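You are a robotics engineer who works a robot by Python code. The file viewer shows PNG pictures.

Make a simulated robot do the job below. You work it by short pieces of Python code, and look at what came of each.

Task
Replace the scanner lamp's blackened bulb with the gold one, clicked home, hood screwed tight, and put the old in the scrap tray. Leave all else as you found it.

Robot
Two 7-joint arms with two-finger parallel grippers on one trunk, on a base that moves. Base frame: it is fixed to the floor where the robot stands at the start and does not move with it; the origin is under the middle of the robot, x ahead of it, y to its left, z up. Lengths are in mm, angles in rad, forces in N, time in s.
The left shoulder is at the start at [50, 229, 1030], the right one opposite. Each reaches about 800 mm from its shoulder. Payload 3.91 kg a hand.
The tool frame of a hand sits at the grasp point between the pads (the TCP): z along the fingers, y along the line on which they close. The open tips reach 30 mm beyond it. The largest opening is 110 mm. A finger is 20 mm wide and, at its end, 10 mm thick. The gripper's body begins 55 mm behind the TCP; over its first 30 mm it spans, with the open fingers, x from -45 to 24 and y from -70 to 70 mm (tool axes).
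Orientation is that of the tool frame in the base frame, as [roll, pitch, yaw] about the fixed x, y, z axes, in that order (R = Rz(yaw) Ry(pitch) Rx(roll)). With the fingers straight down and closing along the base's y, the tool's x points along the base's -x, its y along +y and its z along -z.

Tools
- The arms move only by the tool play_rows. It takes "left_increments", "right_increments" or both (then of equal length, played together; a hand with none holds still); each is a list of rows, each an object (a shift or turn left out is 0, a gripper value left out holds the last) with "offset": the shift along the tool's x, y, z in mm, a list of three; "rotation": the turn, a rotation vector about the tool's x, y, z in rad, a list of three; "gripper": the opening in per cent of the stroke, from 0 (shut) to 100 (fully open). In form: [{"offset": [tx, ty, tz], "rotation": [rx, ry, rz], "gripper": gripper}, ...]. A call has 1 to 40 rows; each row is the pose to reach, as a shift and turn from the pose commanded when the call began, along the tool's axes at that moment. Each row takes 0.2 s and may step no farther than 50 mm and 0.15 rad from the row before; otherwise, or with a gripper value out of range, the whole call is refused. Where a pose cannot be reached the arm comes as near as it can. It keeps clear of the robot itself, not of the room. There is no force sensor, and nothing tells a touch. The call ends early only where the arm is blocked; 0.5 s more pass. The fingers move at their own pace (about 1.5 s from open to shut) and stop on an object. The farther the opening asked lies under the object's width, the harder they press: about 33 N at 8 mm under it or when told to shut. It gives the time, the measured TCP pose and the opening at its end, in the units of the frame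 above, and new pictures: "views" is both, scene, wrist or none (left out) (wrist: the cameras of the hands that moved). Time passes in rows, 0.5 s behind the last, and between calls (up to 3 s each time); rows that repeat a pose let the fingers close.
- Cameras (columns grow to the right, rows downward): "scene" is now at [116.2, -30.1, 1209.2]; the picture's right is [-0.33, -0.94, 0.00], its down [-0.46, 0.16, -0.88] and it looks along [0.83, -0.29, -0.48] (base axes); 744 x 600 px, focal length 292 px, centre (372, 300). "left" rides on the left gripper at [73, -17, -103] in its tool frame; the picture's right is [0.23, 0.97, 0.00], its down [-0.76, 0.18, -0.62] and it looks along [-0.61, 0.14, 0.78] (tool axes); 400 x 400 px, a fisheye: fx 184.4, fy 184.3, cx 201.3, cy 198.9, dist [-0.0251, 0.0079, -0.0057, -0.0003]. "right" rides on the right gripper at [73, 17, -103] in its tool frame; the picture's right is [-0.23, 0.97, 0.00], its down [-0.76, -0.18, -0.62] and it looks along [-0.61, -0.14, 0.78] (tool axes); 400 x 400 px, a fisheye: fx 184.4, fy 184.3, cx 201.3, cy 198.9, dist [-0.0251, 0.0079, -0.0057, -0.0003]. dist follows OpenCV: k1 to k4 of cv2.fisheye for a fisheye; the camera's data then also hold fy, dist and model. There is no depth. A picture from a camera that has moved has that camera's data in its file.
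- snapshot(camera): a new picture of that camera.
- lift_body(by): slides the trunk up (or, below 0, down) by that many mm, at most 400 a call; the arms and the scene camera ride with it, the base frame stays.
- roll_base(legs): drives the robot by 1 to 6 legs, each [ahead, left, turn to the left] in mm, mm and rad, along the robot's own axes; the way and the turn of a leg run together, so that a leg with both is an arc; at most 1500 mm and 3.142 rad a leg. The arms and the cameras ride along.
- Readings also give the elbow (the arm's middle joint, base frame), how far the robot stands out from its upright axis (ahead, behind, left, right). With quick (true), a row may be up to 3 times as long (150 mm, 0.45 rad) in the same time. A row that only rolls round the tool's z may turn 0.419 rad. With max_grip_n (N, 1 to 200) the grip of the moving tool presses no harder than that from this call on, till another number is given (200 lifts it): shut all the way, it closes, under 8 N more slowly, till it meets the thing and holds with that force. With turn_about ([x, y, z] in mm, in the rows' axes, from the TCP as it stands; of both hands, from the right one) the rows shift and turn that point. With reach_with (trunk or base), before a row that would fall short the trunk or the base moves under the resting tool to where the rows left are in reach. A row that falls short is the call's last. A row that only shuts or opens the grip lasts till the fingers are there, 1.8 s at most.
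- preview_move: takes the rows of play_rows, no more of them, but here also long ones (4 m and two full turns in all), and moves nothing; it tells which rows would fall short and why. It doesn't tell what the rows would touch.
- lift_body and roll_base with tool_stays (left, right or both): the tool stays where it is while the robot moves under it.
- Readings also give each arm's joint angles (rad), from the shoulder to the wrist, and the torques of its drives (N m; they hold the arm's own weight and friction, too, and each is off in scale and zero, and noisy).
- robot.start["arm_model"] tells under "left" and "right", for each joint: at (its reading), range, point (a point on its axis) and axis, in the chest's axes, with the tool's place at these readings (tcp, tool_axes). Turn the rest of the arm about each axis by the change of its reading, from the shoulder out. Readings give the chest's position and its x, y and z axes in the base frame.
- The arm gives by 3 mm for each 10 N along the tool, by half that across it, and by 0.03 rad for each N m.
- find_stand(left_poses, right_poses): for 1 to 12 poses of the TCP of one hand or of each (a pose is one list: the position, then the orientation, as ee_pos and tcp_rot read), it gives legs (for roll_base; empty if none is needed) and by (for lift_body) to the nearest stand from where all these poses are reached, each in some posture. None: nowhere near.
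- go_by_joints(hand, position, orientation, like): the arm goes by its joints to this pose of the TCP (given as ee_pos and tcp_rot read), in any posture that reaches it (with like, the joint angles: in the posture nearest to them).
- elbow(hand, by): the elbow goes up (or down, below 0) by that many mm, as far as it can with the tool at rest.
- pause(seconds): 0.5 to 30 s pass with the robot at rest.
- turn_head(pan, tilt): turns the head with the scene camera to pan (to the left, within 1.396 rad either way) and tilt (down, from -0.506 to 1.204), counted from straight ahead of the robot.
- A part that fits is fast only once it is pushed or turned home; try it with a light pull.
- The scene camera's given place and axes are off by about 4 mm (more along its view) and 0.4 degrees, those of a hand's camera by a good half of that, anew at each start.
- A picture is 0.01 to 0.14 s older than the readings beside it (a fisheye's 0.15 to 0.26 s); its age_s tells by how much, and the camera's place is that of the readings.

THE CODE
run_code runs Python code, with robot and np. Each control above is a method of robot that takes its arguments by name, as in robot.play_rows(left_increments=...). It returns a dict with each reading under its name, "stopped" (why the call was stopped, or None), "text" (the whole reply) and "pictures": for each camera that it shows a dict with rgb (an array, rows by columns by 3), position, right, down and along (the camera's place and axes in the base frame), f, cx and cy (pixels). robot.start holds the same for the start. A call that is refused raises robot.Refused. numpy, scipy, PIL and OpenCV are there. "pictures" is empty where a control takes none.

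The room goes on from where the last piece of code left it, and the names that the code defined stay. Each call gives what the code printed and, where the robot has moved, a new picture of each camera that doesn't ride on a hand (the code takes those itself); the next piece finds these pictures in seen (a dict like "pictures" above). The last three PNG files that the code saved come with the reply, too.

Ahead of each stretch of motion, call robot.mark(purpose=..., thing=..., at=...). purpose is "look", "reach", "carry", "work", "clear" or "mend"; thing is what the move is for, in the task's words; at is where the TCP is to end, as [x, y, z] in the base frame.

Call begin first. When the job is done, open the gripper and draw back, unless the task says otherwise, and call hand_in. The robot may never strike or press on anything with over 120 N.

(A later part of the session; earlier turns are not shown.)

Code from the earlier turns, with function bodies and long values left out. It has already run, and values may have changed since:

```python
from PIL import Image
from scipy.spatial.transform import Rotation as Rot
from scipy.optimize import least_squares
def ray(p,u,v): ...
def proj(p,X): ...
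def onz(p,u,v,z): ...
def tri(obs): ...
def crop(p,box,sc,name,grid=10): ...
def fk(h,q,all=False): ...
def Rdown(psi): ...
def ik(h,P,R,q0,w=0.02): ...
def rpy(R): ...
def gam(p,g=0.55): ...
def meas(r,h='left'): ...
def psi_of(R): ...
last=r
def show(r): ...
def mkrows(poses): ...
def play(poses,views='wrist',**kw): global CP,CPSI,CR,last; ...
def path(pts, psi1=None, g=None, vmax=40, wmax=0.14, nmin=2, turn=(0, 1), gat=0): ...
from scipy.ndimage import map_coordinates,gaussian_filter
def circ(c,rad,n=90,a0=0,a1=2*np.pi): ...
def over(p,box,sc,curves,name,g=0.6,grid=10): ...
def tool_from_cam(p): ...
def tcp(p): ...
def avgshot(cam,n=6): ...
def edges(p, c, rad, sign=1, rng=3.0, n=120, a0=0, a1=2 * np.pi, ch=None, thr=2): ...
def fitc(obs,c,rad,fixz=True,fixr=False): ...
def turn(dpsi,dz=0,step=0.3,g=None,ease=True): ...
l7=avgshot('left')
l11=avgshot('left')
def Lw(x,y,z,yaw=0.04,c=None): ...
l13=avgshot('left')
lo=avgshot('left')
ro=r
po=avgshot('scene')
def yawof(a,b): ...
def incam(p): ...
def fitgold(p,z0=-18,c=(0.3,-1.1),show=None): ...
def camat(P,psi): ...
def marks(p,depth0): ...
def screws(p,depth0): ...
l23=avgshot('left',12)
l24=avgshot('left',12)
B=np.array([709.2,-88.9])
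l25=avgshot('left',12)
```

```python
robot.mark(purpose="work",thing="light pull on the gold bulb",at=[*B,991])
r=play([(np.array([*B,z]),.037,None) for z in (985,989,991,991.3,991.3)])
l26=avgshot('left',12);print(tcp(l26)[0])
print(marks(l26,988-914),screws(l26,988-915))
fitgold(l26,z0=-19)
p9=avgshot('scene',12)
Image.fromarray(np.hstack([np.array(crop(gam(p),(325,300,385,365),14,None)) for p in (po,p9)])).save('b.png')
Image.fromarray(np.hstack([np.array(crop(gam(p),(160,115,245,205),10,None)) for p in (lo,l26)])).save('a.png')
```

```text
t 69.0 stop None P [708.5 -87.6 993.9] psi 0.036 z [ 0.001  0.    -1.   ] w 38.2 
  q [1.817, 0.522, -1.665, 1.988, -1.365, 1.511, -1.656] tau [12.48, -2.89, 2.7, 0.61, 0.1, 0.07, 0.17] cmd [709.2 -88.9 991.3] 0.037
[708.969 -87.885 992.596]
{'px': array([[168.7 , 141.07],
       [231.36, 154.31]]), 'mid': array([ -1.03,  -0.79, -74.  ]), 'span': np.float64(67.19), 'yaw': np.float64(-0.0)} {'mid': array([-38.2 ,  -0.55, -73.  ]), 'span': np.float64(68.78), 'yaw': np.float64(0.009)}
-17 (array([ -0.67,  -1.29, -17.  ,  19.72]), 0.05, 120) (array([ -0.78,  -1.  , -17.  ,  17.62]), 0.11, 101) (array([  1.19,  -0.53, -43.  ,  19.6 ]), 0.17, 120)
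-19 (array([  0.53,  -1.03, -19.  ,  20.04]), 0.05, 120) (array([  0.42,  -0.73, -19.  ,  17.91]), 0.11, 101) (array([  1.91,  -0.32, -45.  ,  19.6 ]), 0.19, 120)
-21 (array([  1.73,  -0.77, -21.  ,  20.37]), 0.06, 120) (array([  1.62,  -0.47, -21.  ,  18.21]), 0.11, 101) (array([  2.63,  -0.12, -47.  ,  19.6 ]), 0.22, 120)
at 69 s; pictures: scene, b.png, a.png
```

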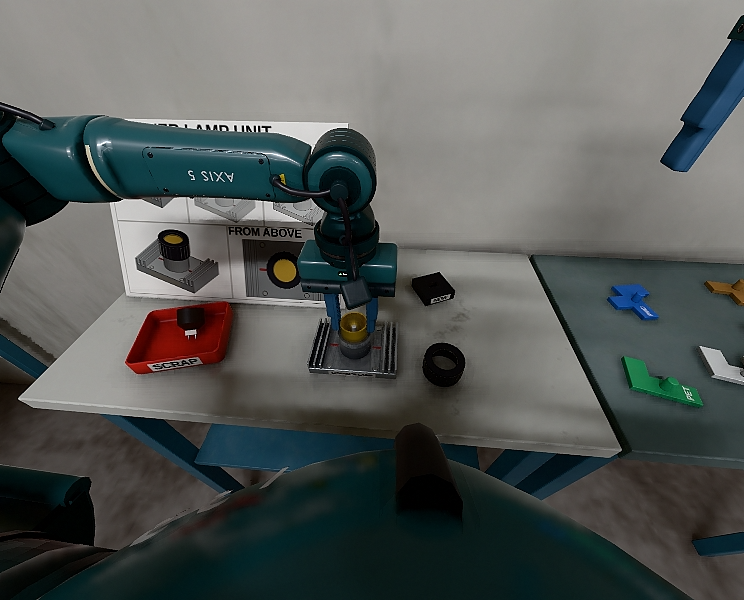

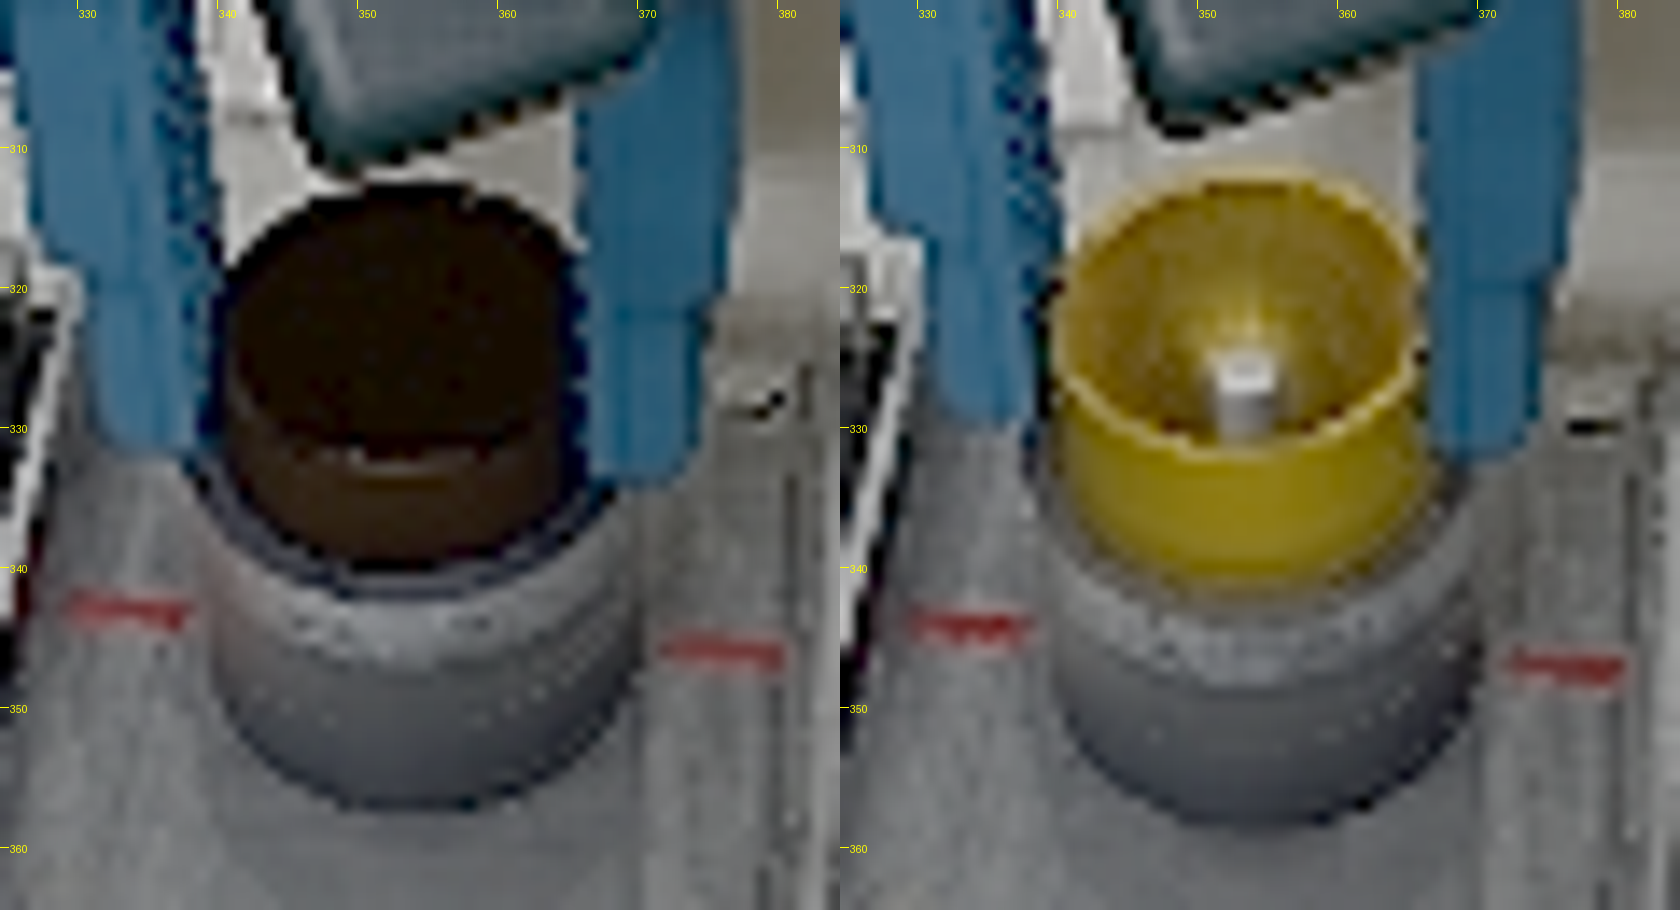

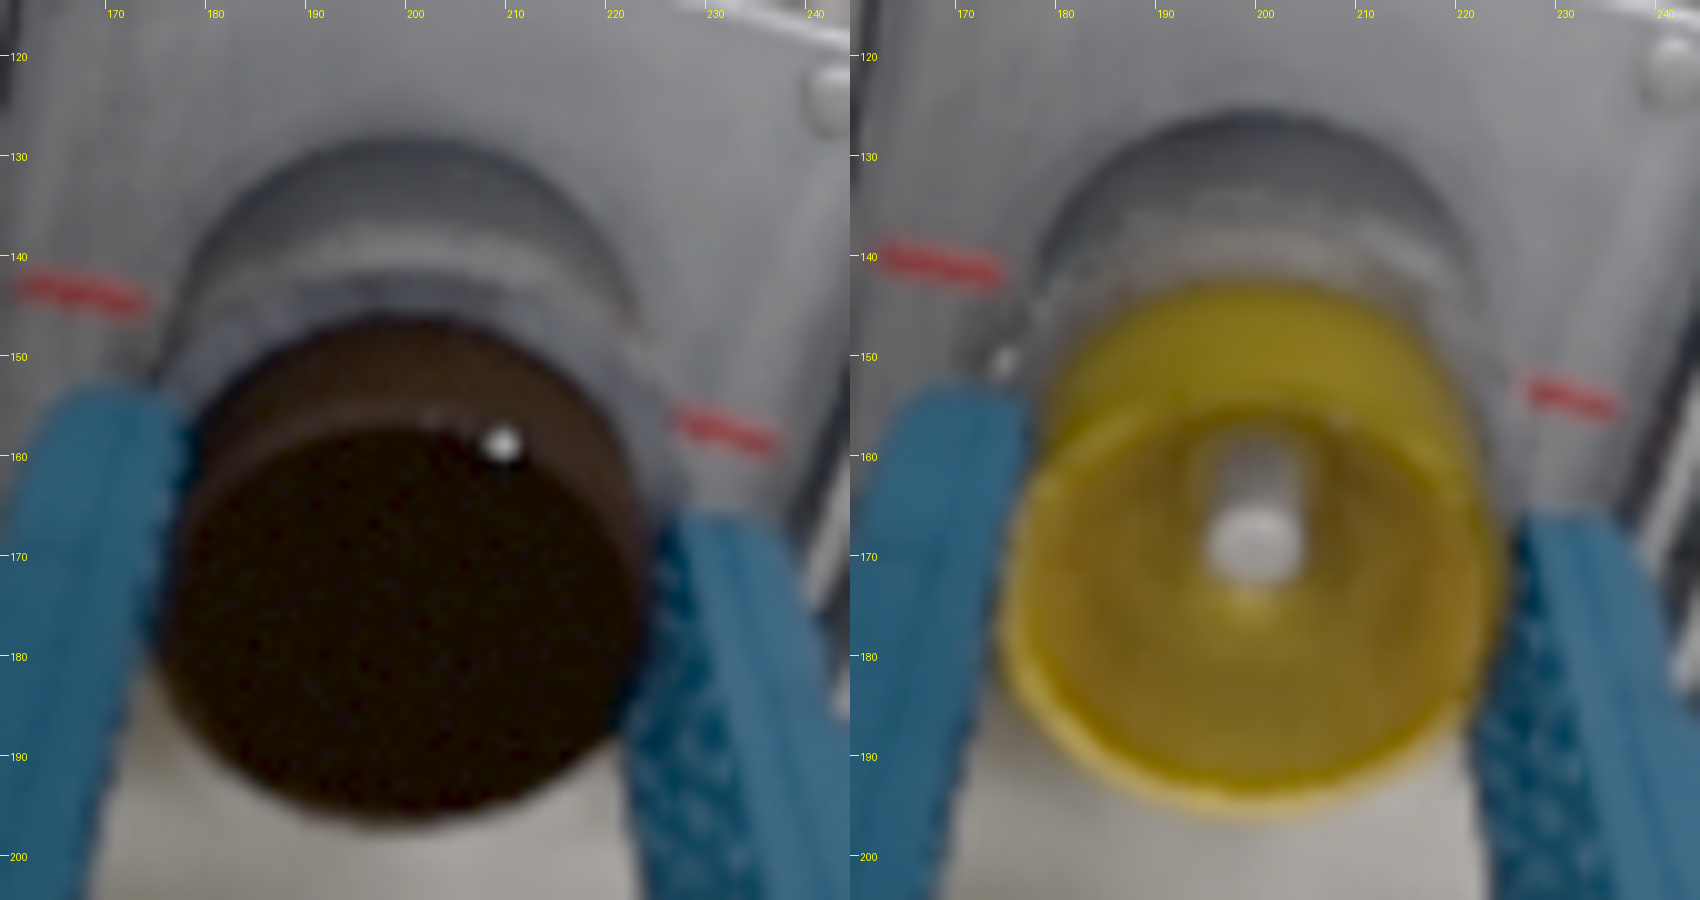

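```python
def Jac(q):
    P,R,pts,ax=fk('left',q,True)
    return np.vstack([np.cross(ax,(P-pts)/1000).T,ax.T])
def wrench(q,dt,force_only=False):
    J=Jac(q);w=np.array([1/.35,1/.35,1/.25,1/.25,1/.08,1/.08,1/.04])
    A=J.T[:,:3] if force_only else J.T
    return np.linalg.lstsq(A*w[:,None],np.array(dt)*w,rcond=None)[0].round(2)
q=[1.81,0.522,-1.677,1.993,-1.382,1.499,-1.653]
free=np.mean([[11.67,-2.66,2.58,0.48,0.07,-0.01,0.13],[11.72,-2.26,2.58,0.45,0.04,-0.02,0.16],[12.48,-2.89,2.7,0.61,0.1,0.07,0.17],[12.18,-2.43,2.7,0.01,0.15,0.12,0.09]],0)
for n,t in dict(l24=[10.3,-4.09,1.98,1.65,0.98,0.03,0.15],l25=[6.26,-4.68,-1.17,2.07,0.47,-0.04,0.19],lo=[11.7,-3.54,2.54,0.07,0.15,0.22,0.16],l26=[12.48,-2.89,2.7,0.61,0.1,0.07,0.17]).items():
    print(n,wrench(q,np.array(t)-free),wrench(q,np.array(t)-free,True))
print('hood',wrench([1.943,0.494,-1.843,1.997,-1.306,1.361,-0.559],np.array([13.84,-3.07,3.97,0.94,1.24,0.36,0.22])-[12.04,-3.28,2.39,0.01,0.02,0.07,0.09]))
for n,rr in dict(ro=ro,last=last).items():
    P,R=fk('left',rr['left_joint angles']);print(n,rr['chest position'],rr['left_ee_pos'],P+rr['chest position'],rr['trunk travel left (down, up)'])
print(last['text'])
```

```text
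l24 [-3.16 -3.1  -2.35  0.46  0.29  0.01] [-4.53 -0.85 -2.53]
l25 [ -2.2   -4.21 -14.74   0.64  -0.05   0.05] [ -2.22  -1.24 -14.77]
lo [ 1.81 -3.83 -0.    0.89  0.43  0.03] [-0.31  0.45 -0.29]
l26 [-0.85 -0.68  0.58  0.17 -0.16  0.03] [-0.26  0.06  0.65]
hood [-5.02  1.55  7.86 -0.17  0.29  0.13]
ro [333.6, -159.4, 1127.6] [708.7, -88.2, 985.2] [709.564 -87.987 986.569] [-349.0, 154.0]
last [332.3, -157.8, 1129.7] [708.5, -87.6, 993.9] [708.804 -86.872 992.39 ] [-349.0, 154.0]
clock: 69.0
left_ee_pos: [708.5, -87.6, 993.9]
left_tcp_rot: [-3.142, 0.001, -3.106]
left_gripper_width: 38.2
left_joint angles: [1.817, 0.522, -1.665, 1.988, -1.365, 1.511, -1.656]
left_joint torques: [12.48, -2.89, 2.7, 0.61, 0.1, 0.07, 0.17]
left_elbow: [654.6, 207.0, 1196.0]
right_ee_pos: [700.0, -410.3, 1232.8]
right_tcp_rot: [-3.141, 0.0, -3.141]
right_gripper_width: 109.7
right_joint angles: [-0.265, 2.417, 0.777, 1.712, -0.705, 1.728, -2.473]
right_joint torques: [6.91, 3.66, 3.93, -3.91, 0.01, -0.02, 0.02]
right_elbow: [462.7, -584.5, 1358.9]
left joints allow a turn about the tool's z of: [1.222, -5.236]
trunk travel left (down, up): [-349.0, 154.0]
robot x, y, heading: [332.7, -158.3, -0.0]
stands out: [422.0, 295.0, 424.0, 499.0]
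chest position: [332.3, -157.8, 1129.7]
chest axes: [[1.0, 0.0014, 0.0], [-0.0014, 1.0, 0.0], [0.0, 0.0, 1.0]]
head pan, tilt: [0.119, 0.778]
at 69 s; pictures: none, as the robot has not moved
```

```python
def rep(tag):
    p=avgshot('left',12);m=marks(p,988-914)
    print(tag,'marks',m['px'].ravel(),m['mid'],m['span'],'F',wrench(last['left_joint angles'],np.array(last['left_joint torques'])-free,True))
    return p
robot.mark(purpose="work",thing="press the gold bulb home",at=[709.2,-88.8,987])
B=np.array([709.0,-88.9])
r=play([(np.array([*B,z]),.037,None) for z in (996,1001,1002,999,995,991,987,984,984)])
l27=rep('touch')
if r['left_ee_pos'][2]<991:
    B=np.array([709.6,-88.6])
    r=play([(np.array([*B,z]),.037,None) for z in (980,976,973,971,971)])
    l28=rep('press')
    fitgold(l28,z0=-19)
    crop(gam(l28,.6),(130,80,270,220),8,'a.png')
```

```text
t 70.9 stop None P [708.8 -86.6 987.4] psi 0.035 z [ 0.004  0.002 -1.   ] w 38.2 
  q [1.805, 0.52, -1.67, 1.993, -1.384, 1.506, -1.651] tau [10.25, -2.93, 1.84, 1.16, 0.26, -0.34, 0.15] cmd [709.  -88.9 984. ] 0.037
touch marks [168.28 142.71 231.96 156.11] [  0.86  -0.22 -74.  ] 68.62 F [-0.78 -1.98 -4.35]
t 72.0 stop None P [708.5 -86.6 987.3] psi 0.037 z [ 0.014  0.001 -1.   ] w 38.2 
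  q [1.801, 0.52, -1.669, 1.995, -1.393, 1.504, -1.649] tau [2.04, -5.79, -3.53, 2.45, 0.32, -1.26, 0.16] cmd [709.6 -88.6 971. ] 0.037
press marks [168.77 142.41 232.25 155.77] [  0.41   0.09 -74.  ] 68.35 F [ -0.49  -7.28 -27.3 ]
-17 (array([ -0.73,  -1.26, -16.98,  19.76]), 0.06, 120) (array([ -0.77,  -1.02, -17.19,  17.62]), 0.1, 100) (array([  3.09,   0.53, -43.  ,  19.6 ]), 0.02, 24)
-19 (array([  0.47,  -1.  , -19.  ,  20.08]), 0.06, 120) (array([  0.43,  -0.76, -18.53,  17.92]), 0.1, 100) (array([  3.89,   0.9 , -45.  ,  19.6 ]), 0.02, 24)
-21 (array([  1.67,  -0.74, -21.45,  20.41]), 0.06, 120) (array([  1.63,  -0.5 , -21.05,  18.21]), 0.1, 100) (array([  4.69,   1.26, -47.  ,  19.6 ]), 0.02, 24)
at 72 s; pictures: scene, a.png
```

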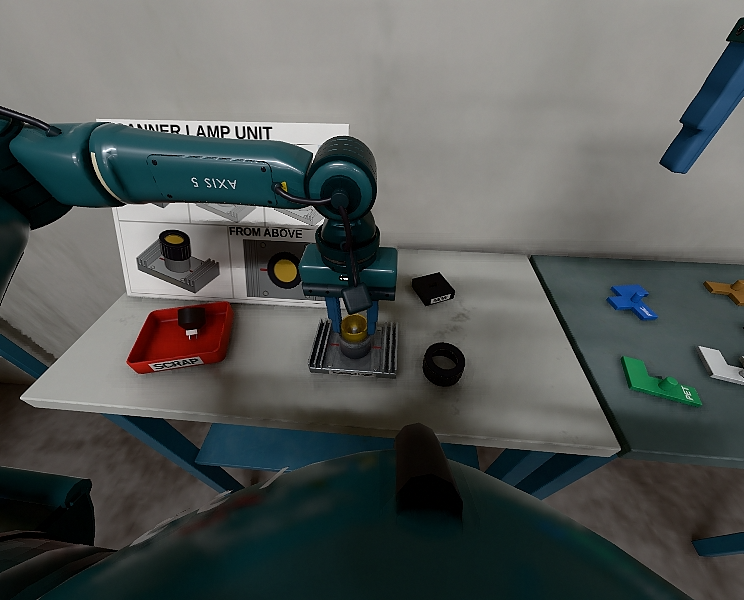

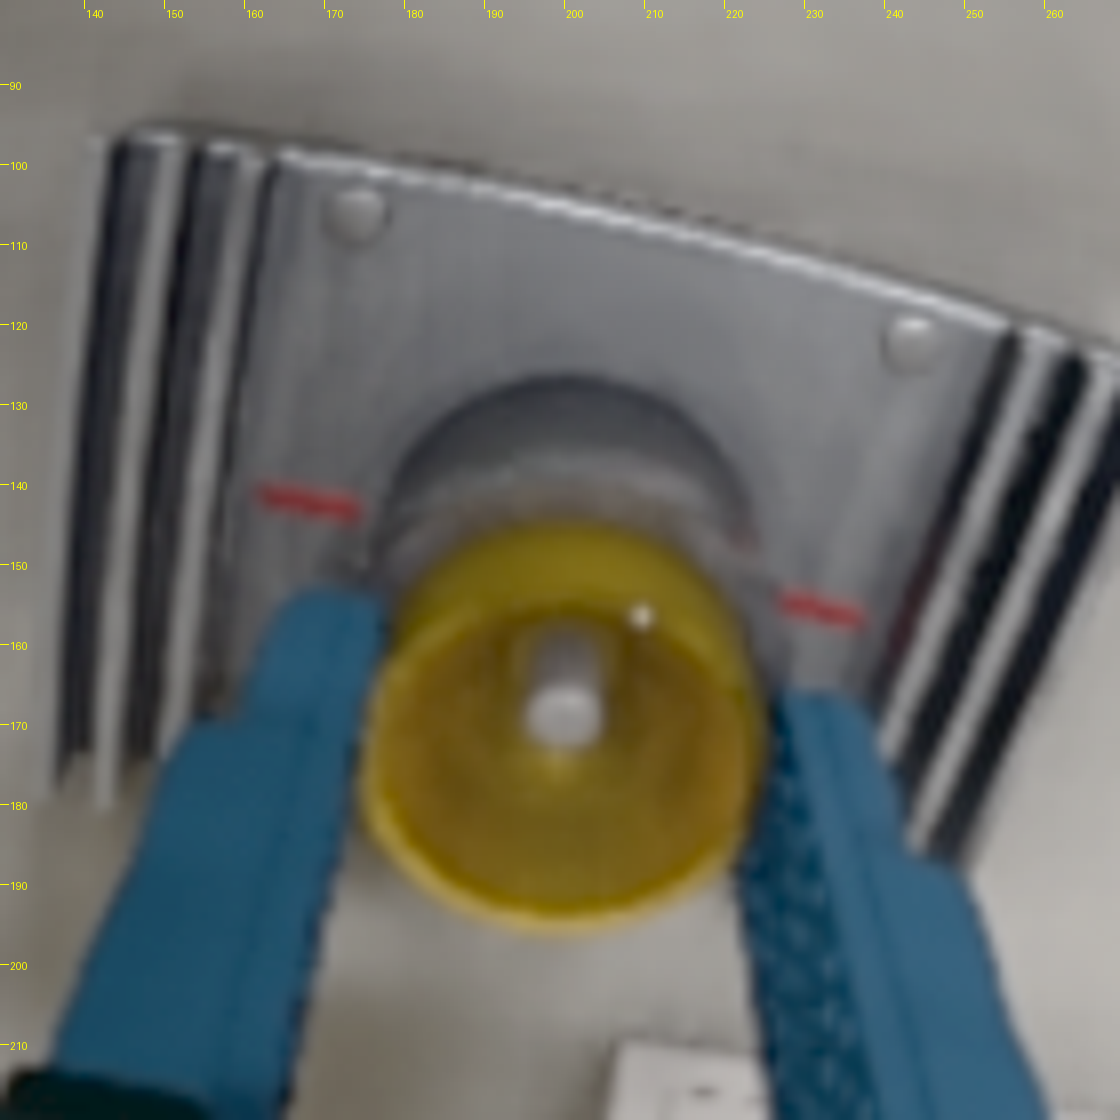

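```python
robot.mark(purpose="work",thing="light pull on the gold bulb",at=[*B,989])
r=play([(np.array([*B,z]),.037,None) for z in (976,981,984.5,986.3,987,987)])
l29=rep('relaxed')
r=play([(np.array([*B,z]),.037,None) for z in (988,989,989)])
l30=rep('pull')
```

```text
t 73.3 stop None P [708.7 -86.5 987.3] psi 0.035 z [ 0.011 -0.002 -1.   ] w 38.2 
  q [1.817, 0.522, -1.681, 1.998, -1.381, 1.494, -1.649] tau [11.94, -3.61, 3.01, 0.92, 0.92, 0.4, 0.11] cmd [709.6 -88.6 987. ] 0.037
relaxed marks [168.82 142.42 232.27 155.81] [  0.44   0.14 -74.  ] 68.33 F [-4.26  1.07  2.31]
t 74.0 stop None P [708.7 -86.5 987.3] psi 0.035 z [ 0.009 -0.002 -1.   ] w 38.2 
  q [1.817, 0.522, -1.681, 1.998, -1.381, 1.494, -1.649] tau [12.27, -3.4, 3.32, 0.85, 0.86, 0.33, 0.11] cmd [709.6 -88.6 989. ] 0.037
pull marks [168.71 142.51 232.31 155.92] [  0.55   0.13 -74.  ] 68.52 F [-3.93  0.82  3.16]
at 74 s; pictures: scene
```

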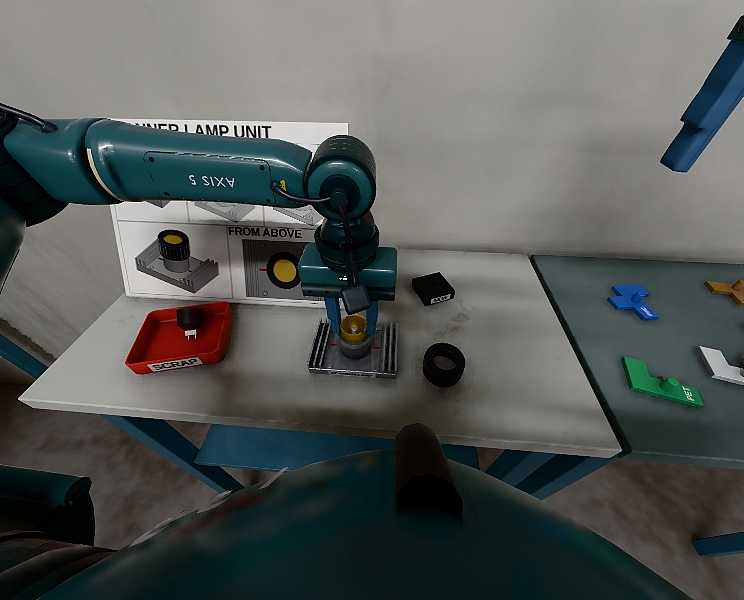

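```python
r=play([(np.array([*B,z]),.037,None) for z in (990.2,991.3,991.3)])
l31=rep('pull2')
```

```text
t 74.7 stop None P [709.2 -86.9 992.7] psi 0.036 z [ 0.001 -0.004 -1.   ] w 38.2 
  q [1.824, 0.524, -1.672, 1.993, -1.363, 1.504, -1.656] tau [11.96, -3.31, 2.62, 0.47, 0.36, 0.19, 0.08] cmd [709.6 -88.6 991.3] 0.037
pull2 marks [168.01 141.46 230.79 154.67] [ -0.46  -1.35 -74.  ] 67.36 F [-1.39  0.37  0.41]
at 75 s; pictures: scene
```

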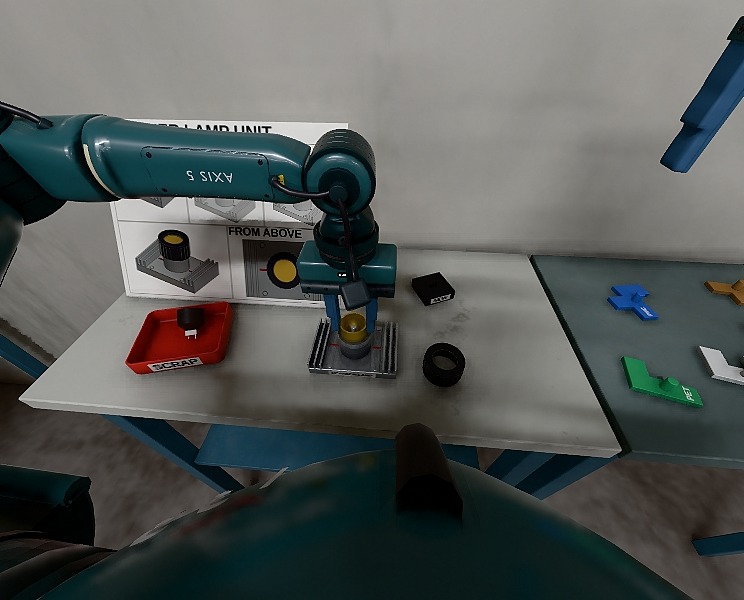

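```python
def relpose(pa,pb,da,verbose=True):
    # camera pose of pb in pa's (flipped tool) frame, by dense alignment on the plate (depth da) and fin tops
    qa=incam(pa)
    X,Y=np.meshgrid(np.arange(-48,14,.7),np.arange(-41,41,.7));m=(np.hypot(X-1,Y)>27)&~((X>-3)&(np.abs(Y)<28))&(X<6)
    W=np.stack([X[m],Y[m],np.full(m.sum(),-da)],1)
    def hp(p):
        g=p['fl'];return [gaussian_filter(c,.7)-gaussian_filter(c,3) for c in (g.mean(2),g[...,0]-g[...,1])]
    A=hp(pa);Bb=hp(pb);ua=proj(qa,W)
    va=np.concatenate([map_coordinates(c,[ua[:,1],ua[:,0]],order=3) for c in A])
    from scipy.ndimage import spline_filter
    Bb=[spline_filter(c) for c in Bb]
    def cam(x):
        q=dict(qa);R=Rot.from_rotvec(x[3:]/1000).as_matrix();q['position']=R@qa['position']+x[:3]
        for k in ('right','down','along'):q[k]=R@qa[k]
        return q
    t0=(Rot.from_matrix(tcp(pb)[1]@tcp(pa)[1].T).as_rotvec())*1000
    def f(x):
        ub=proj(cam(x),W);vb=np.concatenate([map_coordinates(c,[ub[:,1],ub[:,0]],order=3,prefilter=False) for c in Bb])
        return np.r_[vb-va,(x[3:5]-t0[:2])*8]
    r=least_squares(f,np.r_[0,0,tcp(pb)[0][2]-tcp(pa)[0][2],t0],loss='soft_l1',f_scale=2,diff_step=None,x_scale=1.)
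    if verbose: print('rel',r.x.round(2),t0.round(1))
    q=cam(r.x);q['fl']=pb['fl'];q['rgb']=pb['rgb'];return q
qa=incam(lo)
def prof(q,z,c,name):
    # colour along a radial line on the near and the far side, and both flanks
    from scipy.ndimage import map_coordinates as mc
    out=[]
    for a0 in (0,np.pi):
        rr=np.arange(15,24.01,.5);vals=[]
        for r_ in rr:
            uv=proj(q,circ((*c,z),r_,15,a0-.45+.23,a0+.5+.23));vals.append([mc(q['fl'][...,k],[uv[:,1],uv[:,0]],order=3).mean() for k in range(3)])
        vals=np.array(vals);print(name,'far ' if a0==0 else 'near','R',vals[:,0].round().astype(int),'B',vals[:,2].round().astype(int))
print('r',np.arange(15,24.01,.5))
prof(qa,-16,(0.4,-1.1),'old')
Q={}
for n,p in dict(l24=l24,l25=l25,l27=l27,l28=l28,l30=l30,l31=l31).items():
    Q[n]=relpose(lo,p,71);prof(Q[n],-16,(0.4,-1.1),n)
```

```text
r [15.  15.5 16.  16.5 17.  17.5 18.  18.5 19.  19.5 20.  20.5 21.  21.5 22.  22.5 23.  23.5 24. ]
old far  R [  3   4   4   4   5   8  15  25  40  57  75  90  99 102 102 101 100 100  99] B [ 0  0  0  0  0  2  7 17 31 48 65 80 89 92 91 91 90 90 89]
old near R [ 3  3  3  4  9 16 22 22 20 17 15 13 13 12 12 11 11 10  9] B [ 0  0  0  1  5 11 16 15 11  7  5  4  3  3  3  2  2  2  2]
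rel [-0.16 -0.47  2.17  8.11 -8.2  -3.14] [ 8.2 -8.2 -3.9]
l24 far  R [ 75  77  80  87  98 112 124 130 128 124 119 114 111 109 108 107 107 107 107] B [ 3  1  0  2  8 20 34 46 56 65 74 81 88 92 94 96 96 96 96]
l24 near R [44 44 44 45 47 49 54 60 66 70 72 73 75 76 76 75 73 71 69] B [12  9  7  4  3  2  3  4  5  5  3  3  4  5  5  4  4  5  5]
rel [ 0.43 -0.5   1.7   7.75 -9.68 -3.22] [ 7.4 -9.9 -3.7]
l25 far  R [ 74  75  78  84  94 108 122 132 133 129 122 117 112 109 108 107 106 106 106] B [ 3  1  0  0  5 14 29 43 53 62 70 78 84 89 93 95 96 96 96]
l25 near R [43 44 45 46 48 52 58 64 69 71 72 74 74 74 73 72 70 67 64] B [10  7  5  3  2  2  3  4  4  3  3  4  4  4  4  4  4  4  4]
rel [ 0.05 -0.38  2.34  6.1  -7.22 -3.27] [ 6.  -7.2 -4.8]
l27 far  R [ 76  76  79  84  94 107 122 133 135 131 125 119 114 111 109 108 108 108 108] B [ 4  2  0  0  4 13 27 41 52 61 69 77 84 90 94 96 97 97 98]
l27 near R [44 44 45 46 49 53 59 65 70 72 74 76 77 77 76 75 74 72 69] B [10  8  5  3  3  3  5  6  5  4  3  4  5  5  5  5  5  5  5]
rel [  0.34  -0.12   1.59   2.37 -14.38  -4.11] [  2.1 -15.1  -3.9]
l28 far  R [ 75  75  78  83  93 106 120 130 131 127 122 116 112 109 108 107 106 106 106] B [ 4  2  0  0  4 13 27 41 52 61 69 77 84 89 93 95 95 96 96]
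l28 near R [44 45 45 46 49 54 62 69 73 73 73 74 75 75 74 73 71 68 64] B [10  8  5  3  3  5  9 11 10  7  5  4  4  4  4  4  4  4  4]
rel [ 0.53 -0.26  1.56  3.25 -9.84 -4.22] [  3.  -10.1  -3.5]
l30 far  R [ 75  75  78  83  93 106 121 131 133 128 121 115 111 108 106 105 105 105 105] B [ 4  2  0  0  4 12 26 39 50 58 66 73 81 86 90 93 94 94 95]
l30 near R [44 44 45 46 49 56 65 71 73 73 72 73 74 73 72 71 69 66 62] B [ 9  7  5  3  3  6 10 12 11  7  4  4  4  4  4  4  4  4  4]
rel [ 0.07  0.66  5.82  2.6  -5.05 -3.38] [ 2.4 -4.9 -3.3]
l31 far  R [ 68  69  70  71  71  71  72  73  77  83  93 105 116 123 123 119 114 109 106] B [ 6  6  6  6  5  4  2  1  0  2  7 16 28 40 49 57 65 73 80]
l31 near R [45 49 56 64 69 69 68 69 71 73 73 72 72 71 70 69 67 65 61] B [ 3  4  8 12 12  9  5  3  4  4  4  4  4  4  4  4  4  4  4]
at 75 s; pictures: none, as the robot has not moved
```

```python
robot.mark(purpose="work",thing="press the gold bulb home",at=[709.2,-89.1,987.5])
B=np.array([709.1,-89.2]);B2=np.array([709.8,-89.0])
r=play([(np.array([*B,z]),.037,None) for z in (997,1002,1003,999.5,995,991,987,983)]+[(np.array([*B2,z]),.037,None) for z in (978,974,972,972)])
l32=rep('press')
robot.mark(purpose="work",thing="light pull on the gold bulb",at=[*B2,988.6])
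r=play([(np.array([*B2,z]),.037,None) for z in (977,982,985.3,987,988,988.6,988.6)])
l33=rep('pull')
```

```text
t 77.2 stop None P [709.1 -87.3 987. ] psi 0.037 z [ 0.015 -0.001 -1.   ] w 38.2 
  q [1.806, 0.524, -1.674, 1.997, -1.391, 1.497, -1.651] tau [2.52, -5.34, -3.54, 2.64, 0.5, -0.58, 0.16] cmd [709.8 -89.  972. ] 0.037
press marks [168.67 142.34 232.25 155.79] [  0.39   0.04 -74.  ] 68.47 F [ -1.82  -4.07 -25.18]
t 78.7 stop None P [709.4 -87.2 987. ] psi 0.035 z [ 0.008 -0.003 -1.   ] w 38.2 
  q [1.806, 0.525, -1.67, 1.998, -1.384, 1.501, -1.651] tau [12.67, -2.19, 3.07, 0.37, 0.37, 0.86, 0.07] cmd [709.8 -89.  988.6] 0.037
pull marks [168.57 142.54 232.32 155.98] [  0.62   0.07 -74.  ] 68.68 F [-1.88  3.85  3.68]
at 79 s; pictures: scene
```

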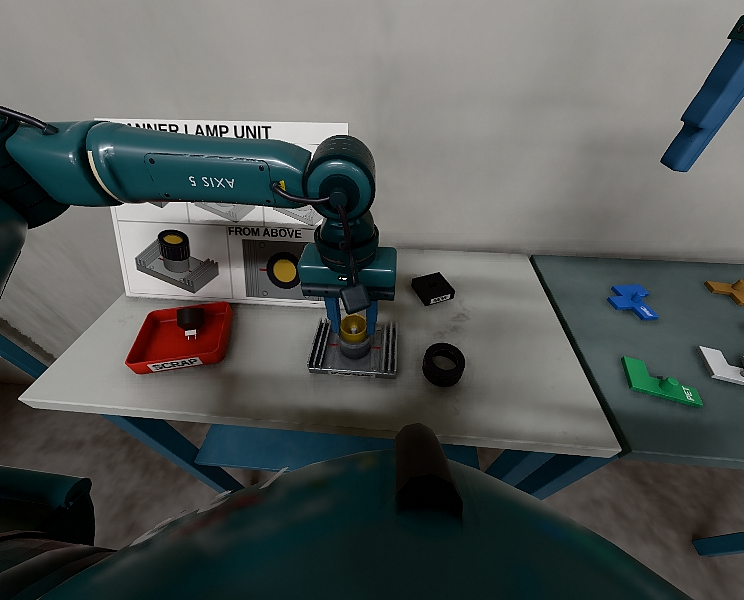

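```python
robot.mark(purpose="clear",thing="gold bulb",at=[*B2,986])
r=play([(np.array([*B2,986.]),.037,None),(np.array([*B2,986.]),.037,64)])
l34=avgshot('left',12)
crop(gam(l34,.6),(130,80,270,220),6,'b.png')
robot.mark(purpose="reach",thing="hood",at=[692,-224.7,975])
pts=[(709.8,-89,996),(709.8,-89,1008),(709,-96,1014),(707,-111,1016),(704.5,-130,1014),(702,-150,1010),(699,-170,1004),(696.5,-189,997),(694.5,-205,990),(693,-217,983),(692.2,-223,978),(692,-224.7,975.3),(692,-224.7,975)]
an=[.15,.5,.9,1.3,1.7,2.1,2.5,2.9,3.3,3.67,3.92,4.0,4.0]
ps=[(np.array(p,float),a,None) for p,a in zip(pts,an)]
print(robot.preview_move(left_increments=mkrows(ps))['text'])
r=play(ps)
l35=avgshot('left',12);print(tcp(l35)[0])
q=incam(l35)
over(q,(130,90,270,220),8,[circ((0,-.8,-43),28.7),circ((0,-.8,-43),19)],'a.png')
```

```text
t 79.6 stop None P [709.6 -86.5 986.4] psi 0.036 z [-0.001 -0.005 -1.   ] w 70.6 
  q [1.801, 0.527, -1.67, 1.993, -1.379, 1.503, -1.658] tau [11.8, -3.64, 2.53, 0.26, 0.15, 0.12, 0.1] cmd [709.8 -89.  986. ] 0.037
every row is in reach
Traceback (most recent call last):
  File "code54", line 11, in <module>
    r=play(ps)
  File "code11", line 27, in play
    r=robot.play_rows(left_increments=mkrows(poses),views=views,**kw)
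Refused: row 2 steps farther than a row can; nothing moved
at 80 s; pictures: scene, b.png
```

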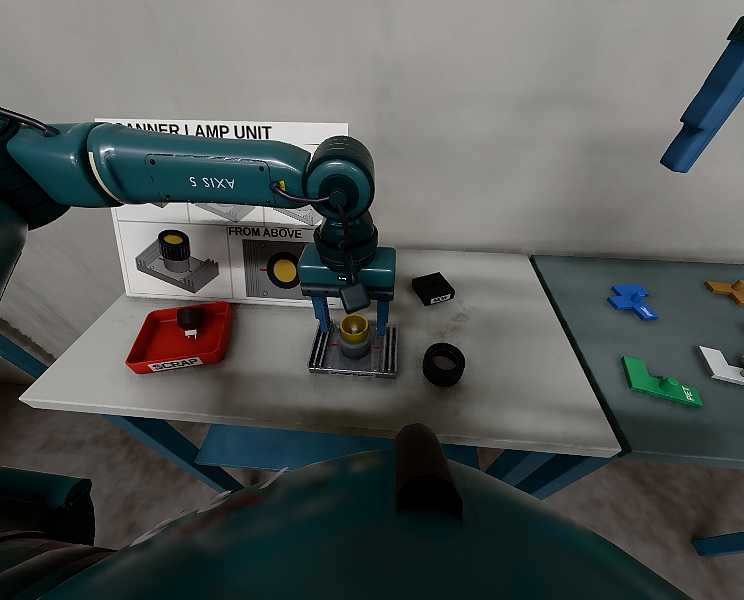

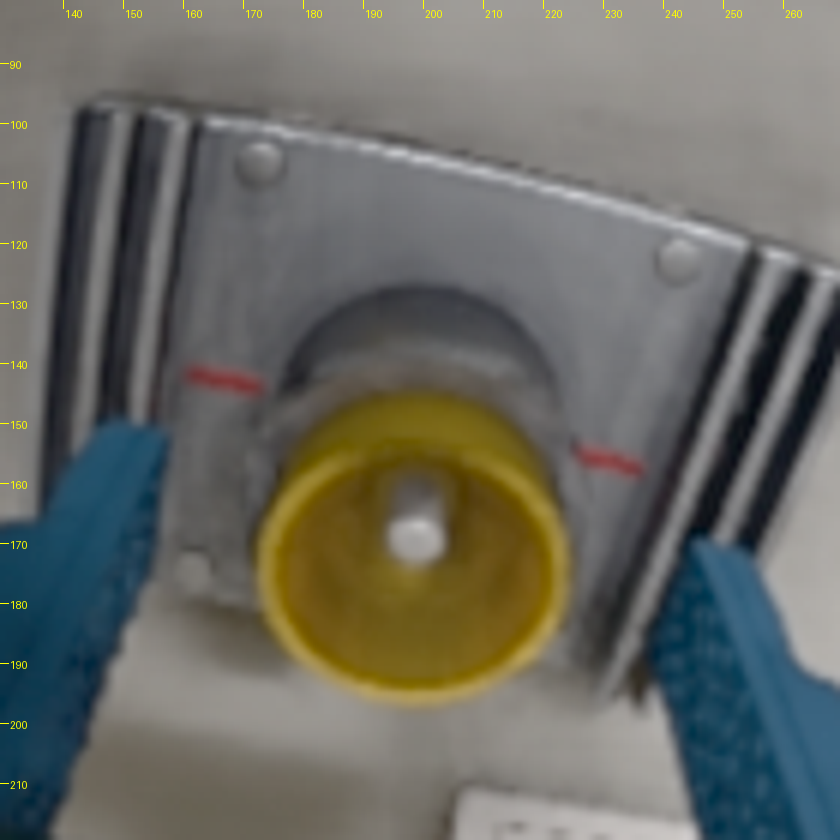

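```python
r=play(ps,quick=True)
l35=avgshot('left',12);print(tcp(l35)[0])
q=incam(l35)
over(q,(130,90,270,220),8,[circ((0,-.8,-43),28.7),circ((0,-.8,-43),19)],'a.png')
```

```text
t 82.7 stop None P [ 691.  -222.   975.4] psi -2.282 z [ 0.001  0.    -1.   ] w 70.6 
  q [2.164, -0.024, -2.03, 1.728, -0.983, 1.091, 2.32] tau [11.36, 1.19, 1.85, -1.23, 0.16, 0.19, 0.09] cmd [ 692.  -224.7  975. ] 4.0
[ 691.473 -223.365  975.223]
at 83 s; pictures: scene, a.png
```

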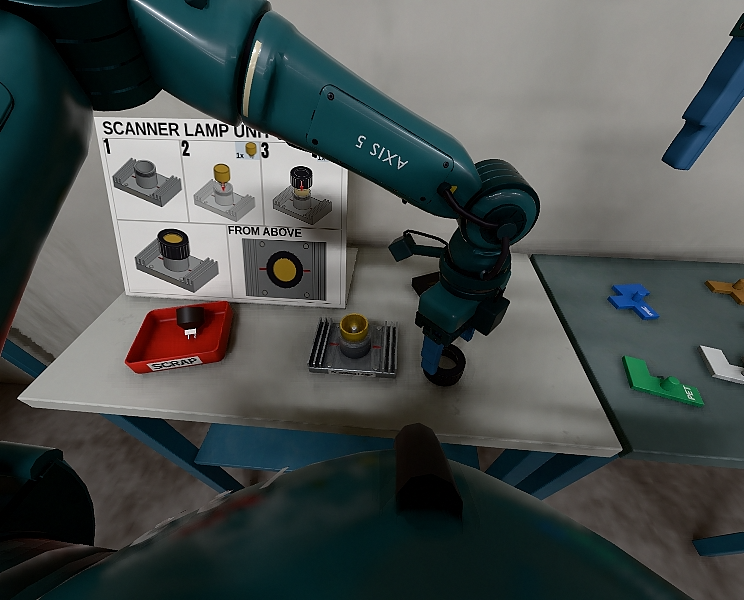

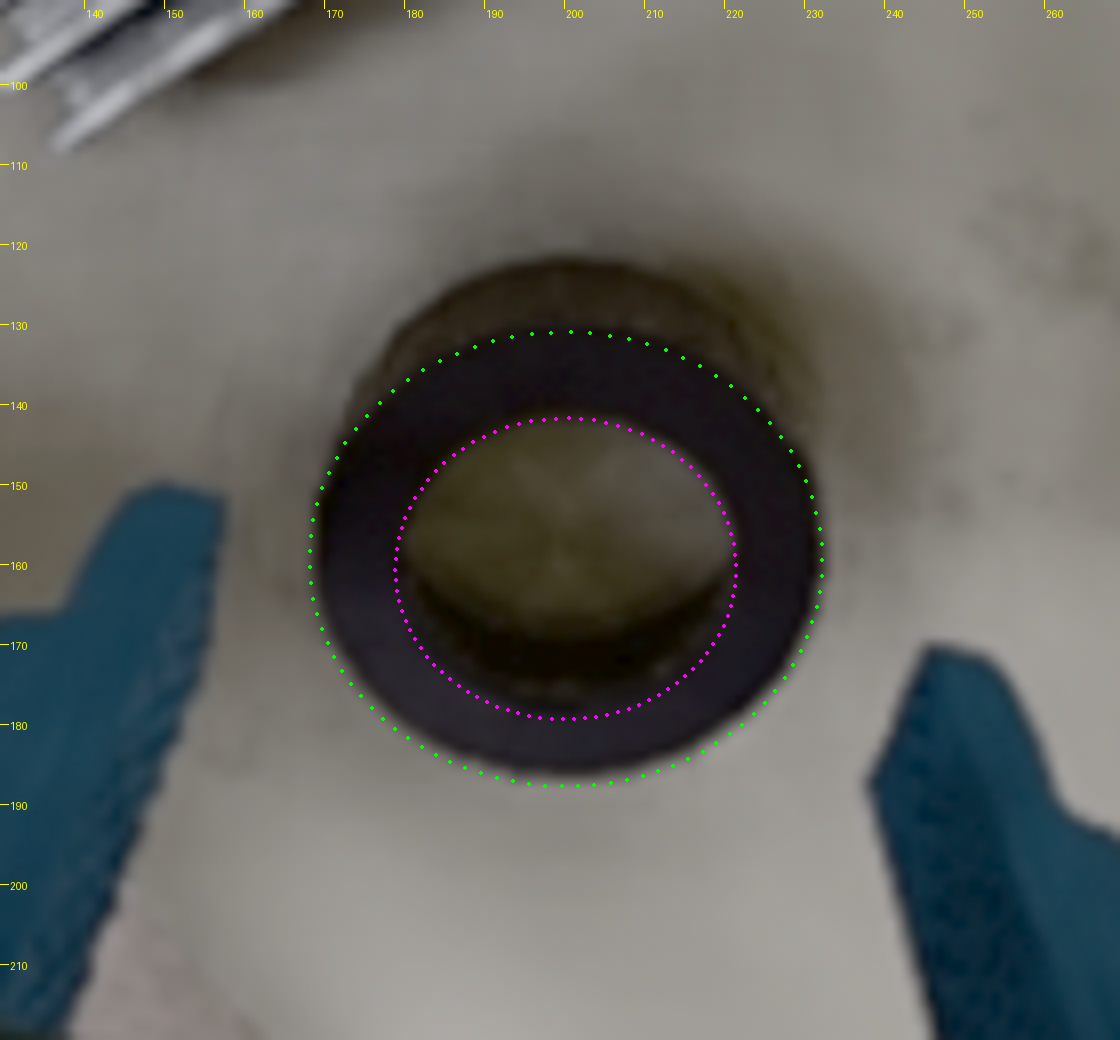

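```python
H=np.array([692.,-223.4])
robot.mark(purpose="reach",thing="hood",at=[*H,935])
r=play([(np.array([*H,z]),4.0,None) for z in (966,951,940,935.5,935)]+[(np.array([*H,935.]),4.0,0)])
l36=avgshot('left',12);print(tcp(l36)[0])
def fithood(p,z0=-4):
    q=incam(p)
    Ef=edges(q,(0,-.8,z0),29,a0=-0.9,a1=0.9,thr=3,rng=4)
    Eb=edges(q,(0,-.8,z0-30),28.5,a0=2.6,a1=4.1,thr=1.5,rng=4)
    for z in (z0+1,z0,z0-1): print(z,fitc([(q,Ef)],(0,0,z),29.3,fixr=True),fitc([(q,Eb)],(0,0,z-30),28.5,fixr=True))
    return q
print('as set down');fithood(l13);print('now');q=fithood(l36)
over(q,(140,110,260,230),9,[circ((0,-.8,-4),28.7),circ((0,-.8,-4),19),circ((0,-.8,-34),28.7)],'a.png',g=.45)
```

```text
t 84.8 stop None P [ 691.7 -221.3  936. ] psi -2.283 z [-0.    -0.001 -1.   ] w 56.6 
  q [2.105, -0.056, -2.094, 1.737, -1.044, 1.009, 2.347] tau [11.73, 0.98, 1.69, -0.81, 0.06, 0.05, 0.13] cmd [ 692.  -223.4  935. ] 4.0
[ 691.863 -221.494  934.821]
as set down
-3 (array([-0.19, -0.91, -3.  , 29.3 ]), 0.14, 120) (array([  0.11,  -0.86, -33.  ,  28.5 ]), 0.07, 120)
-4 (array([ 0.81, -0.76, -4.  , 29.3 ]), 0.12, 120) (array([  0.42,  -0.79, -34.  ,  28.5 ]), 0.08, 120)
-5 (array([ 1.81, -0.61, -5.  , 29.3 ]), 0.11, 120) (array([  0.73,  -0.72, -35.  ,  28.5 ]), 0.08, 120)
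now
-3 (array([ 0.1 , -1.18, -3.  , 29.3 ]), 0.1, 120) (array([  0.85,  -0.66, -33.  ,  28.5 ]), 0.14, 119)
-4 (array([ 1.1 , -1.03, -4.  , 29.3 ]), 0.11, 120) (array([  1.18,  -0.6 , -34.  ,  28.5 ]), 0.15, 119)
-5 (array([ 2.1 , -0.88, -5.  , 29.3 ]), 0.11, 120) (array([  1.51,  -0.55, -35.  ,  28.5 ]), 0.16, 119)
at 85 s; pictures: scene, a.png
```

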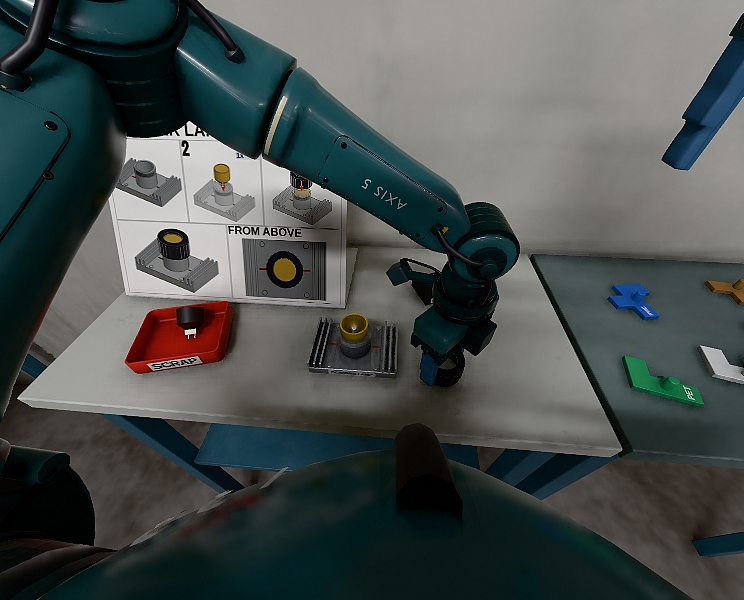

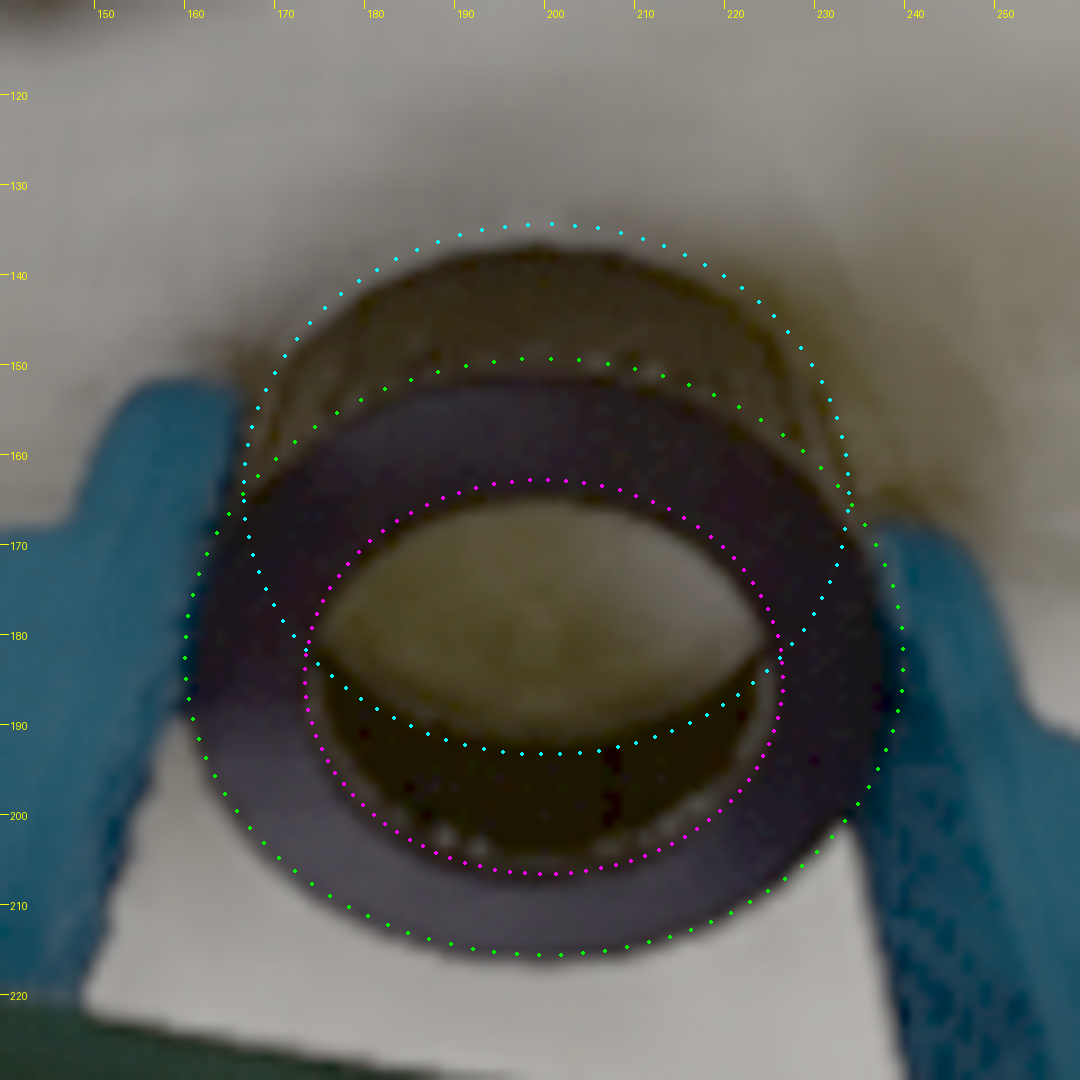

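```python
robot.mark(purpose="carry",thing="hood onto the lamp",at=[709.2,-88.2,992])
pts=[(692,-223.4,946),(692.5,-219,970),(695,-201,996),(699,-170,1013),(704,-132,1019),(707.5,-104,1018),(709,-91,1013),(709.2,-88.2,1003),(709.2,-88.2,995),(709.2,-88.2,992.2),(709.2,-88.2,992)]
an=[4.0,4.08,4.2,4.34,4.48,4.61,4.71,4.75,4.75,4.75,4.75]
ps=[(np.array(p,float),a,None) for p,a in zip(pts,an)]
print(robot.preview_move(left_increments=mkrows(ps))['text'])
r=play(ps)
l37=avgshot('left',12);print(tcp(l37)[0])
fithood(l37);print('l11');fithood(l11);print('l7');fithood(l7,-0.5)
Image.fromarray(np.hstack([np.array(crop(gam(p),(140,70,270,230),6,None)) for p in (l11,l37)])).save('a.png')
```

```text
every row is in reach
t 87.1 stop None P [710.  -87.3 991.6] psi -1.534 z [-0.002 -0.001 -1.   ] w 56.6 
  q [2.367, 0.305, -2.274, 1.986, -0.923, 1.002, 2.813] tau [10.96, -2.1, 1.34, -1.28, 0.02, 0.01, 0.18] cmd [709.2 -88.2 992. ] 4.75
[709.268 -88.142 991.699]
-3 (array([-0.06, -1.11, -3.  , 29.3 ]), 0.11, 120) (array([  1.25,  -1.28, -33.  ,  28.5 ]), 0.09, 113)
-4 (array([ 0.94, -0.96, -4.  , 29.3 ]), 0.11, 120) (array([  1.57,  -1.21, -34.  ,  28.5 ]), 0.09, 113)
-5 (array([ 1.93, -0.81, -5.  , 29.3 ]), 0.11, 120) (array([  1.9 ,  -1.14, -35.  ,  28.5 ]), 0.08, 113)
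l11
-3 (array([-0.51, -0.97, -3.  , 29.3 ]), 0.08, 119) (array([ -0.34,  -0.89, -33.  ,  28.5 ]), 0.27, 97)
-4 (array([ 0.49, -0.82, -4.  , 29.3 ]), 0.09, 119) (array([ -0.03,  -0.82, -34.  ,  28.5 ]), 0.28, 97)
-5 (array([ 1.48, -0.67, -5.  , 29.3 ]), 0.1, 119) (array([  0.28,  -0.74, -35.  ,  28.5 ]), 0.3, 97)
l7
0.5 (array([ 0.51, -0.86,  0.5 , 29.3 ]), 0.11, 120) (array([ -0.46,  -0.99, -29.5 ,  28.5 ]), 0.48, 90)
-0.5 (array([ 1.55, -0.69, -0.5 , 29.3 ]), 0.14, 120) (array([ -0.16,  -0.92, -30.5 ,  28.5 ]), 0.52, 90)
-1.5 (array([ 2.58, -0.53, -1.5 , 29.3 ]), 0.14, 120) (array([  0.13,  -0.85, -31.5 ,  28.5 ]), 0.56, 90)
at 87 s; pictures: scene, a.png
```

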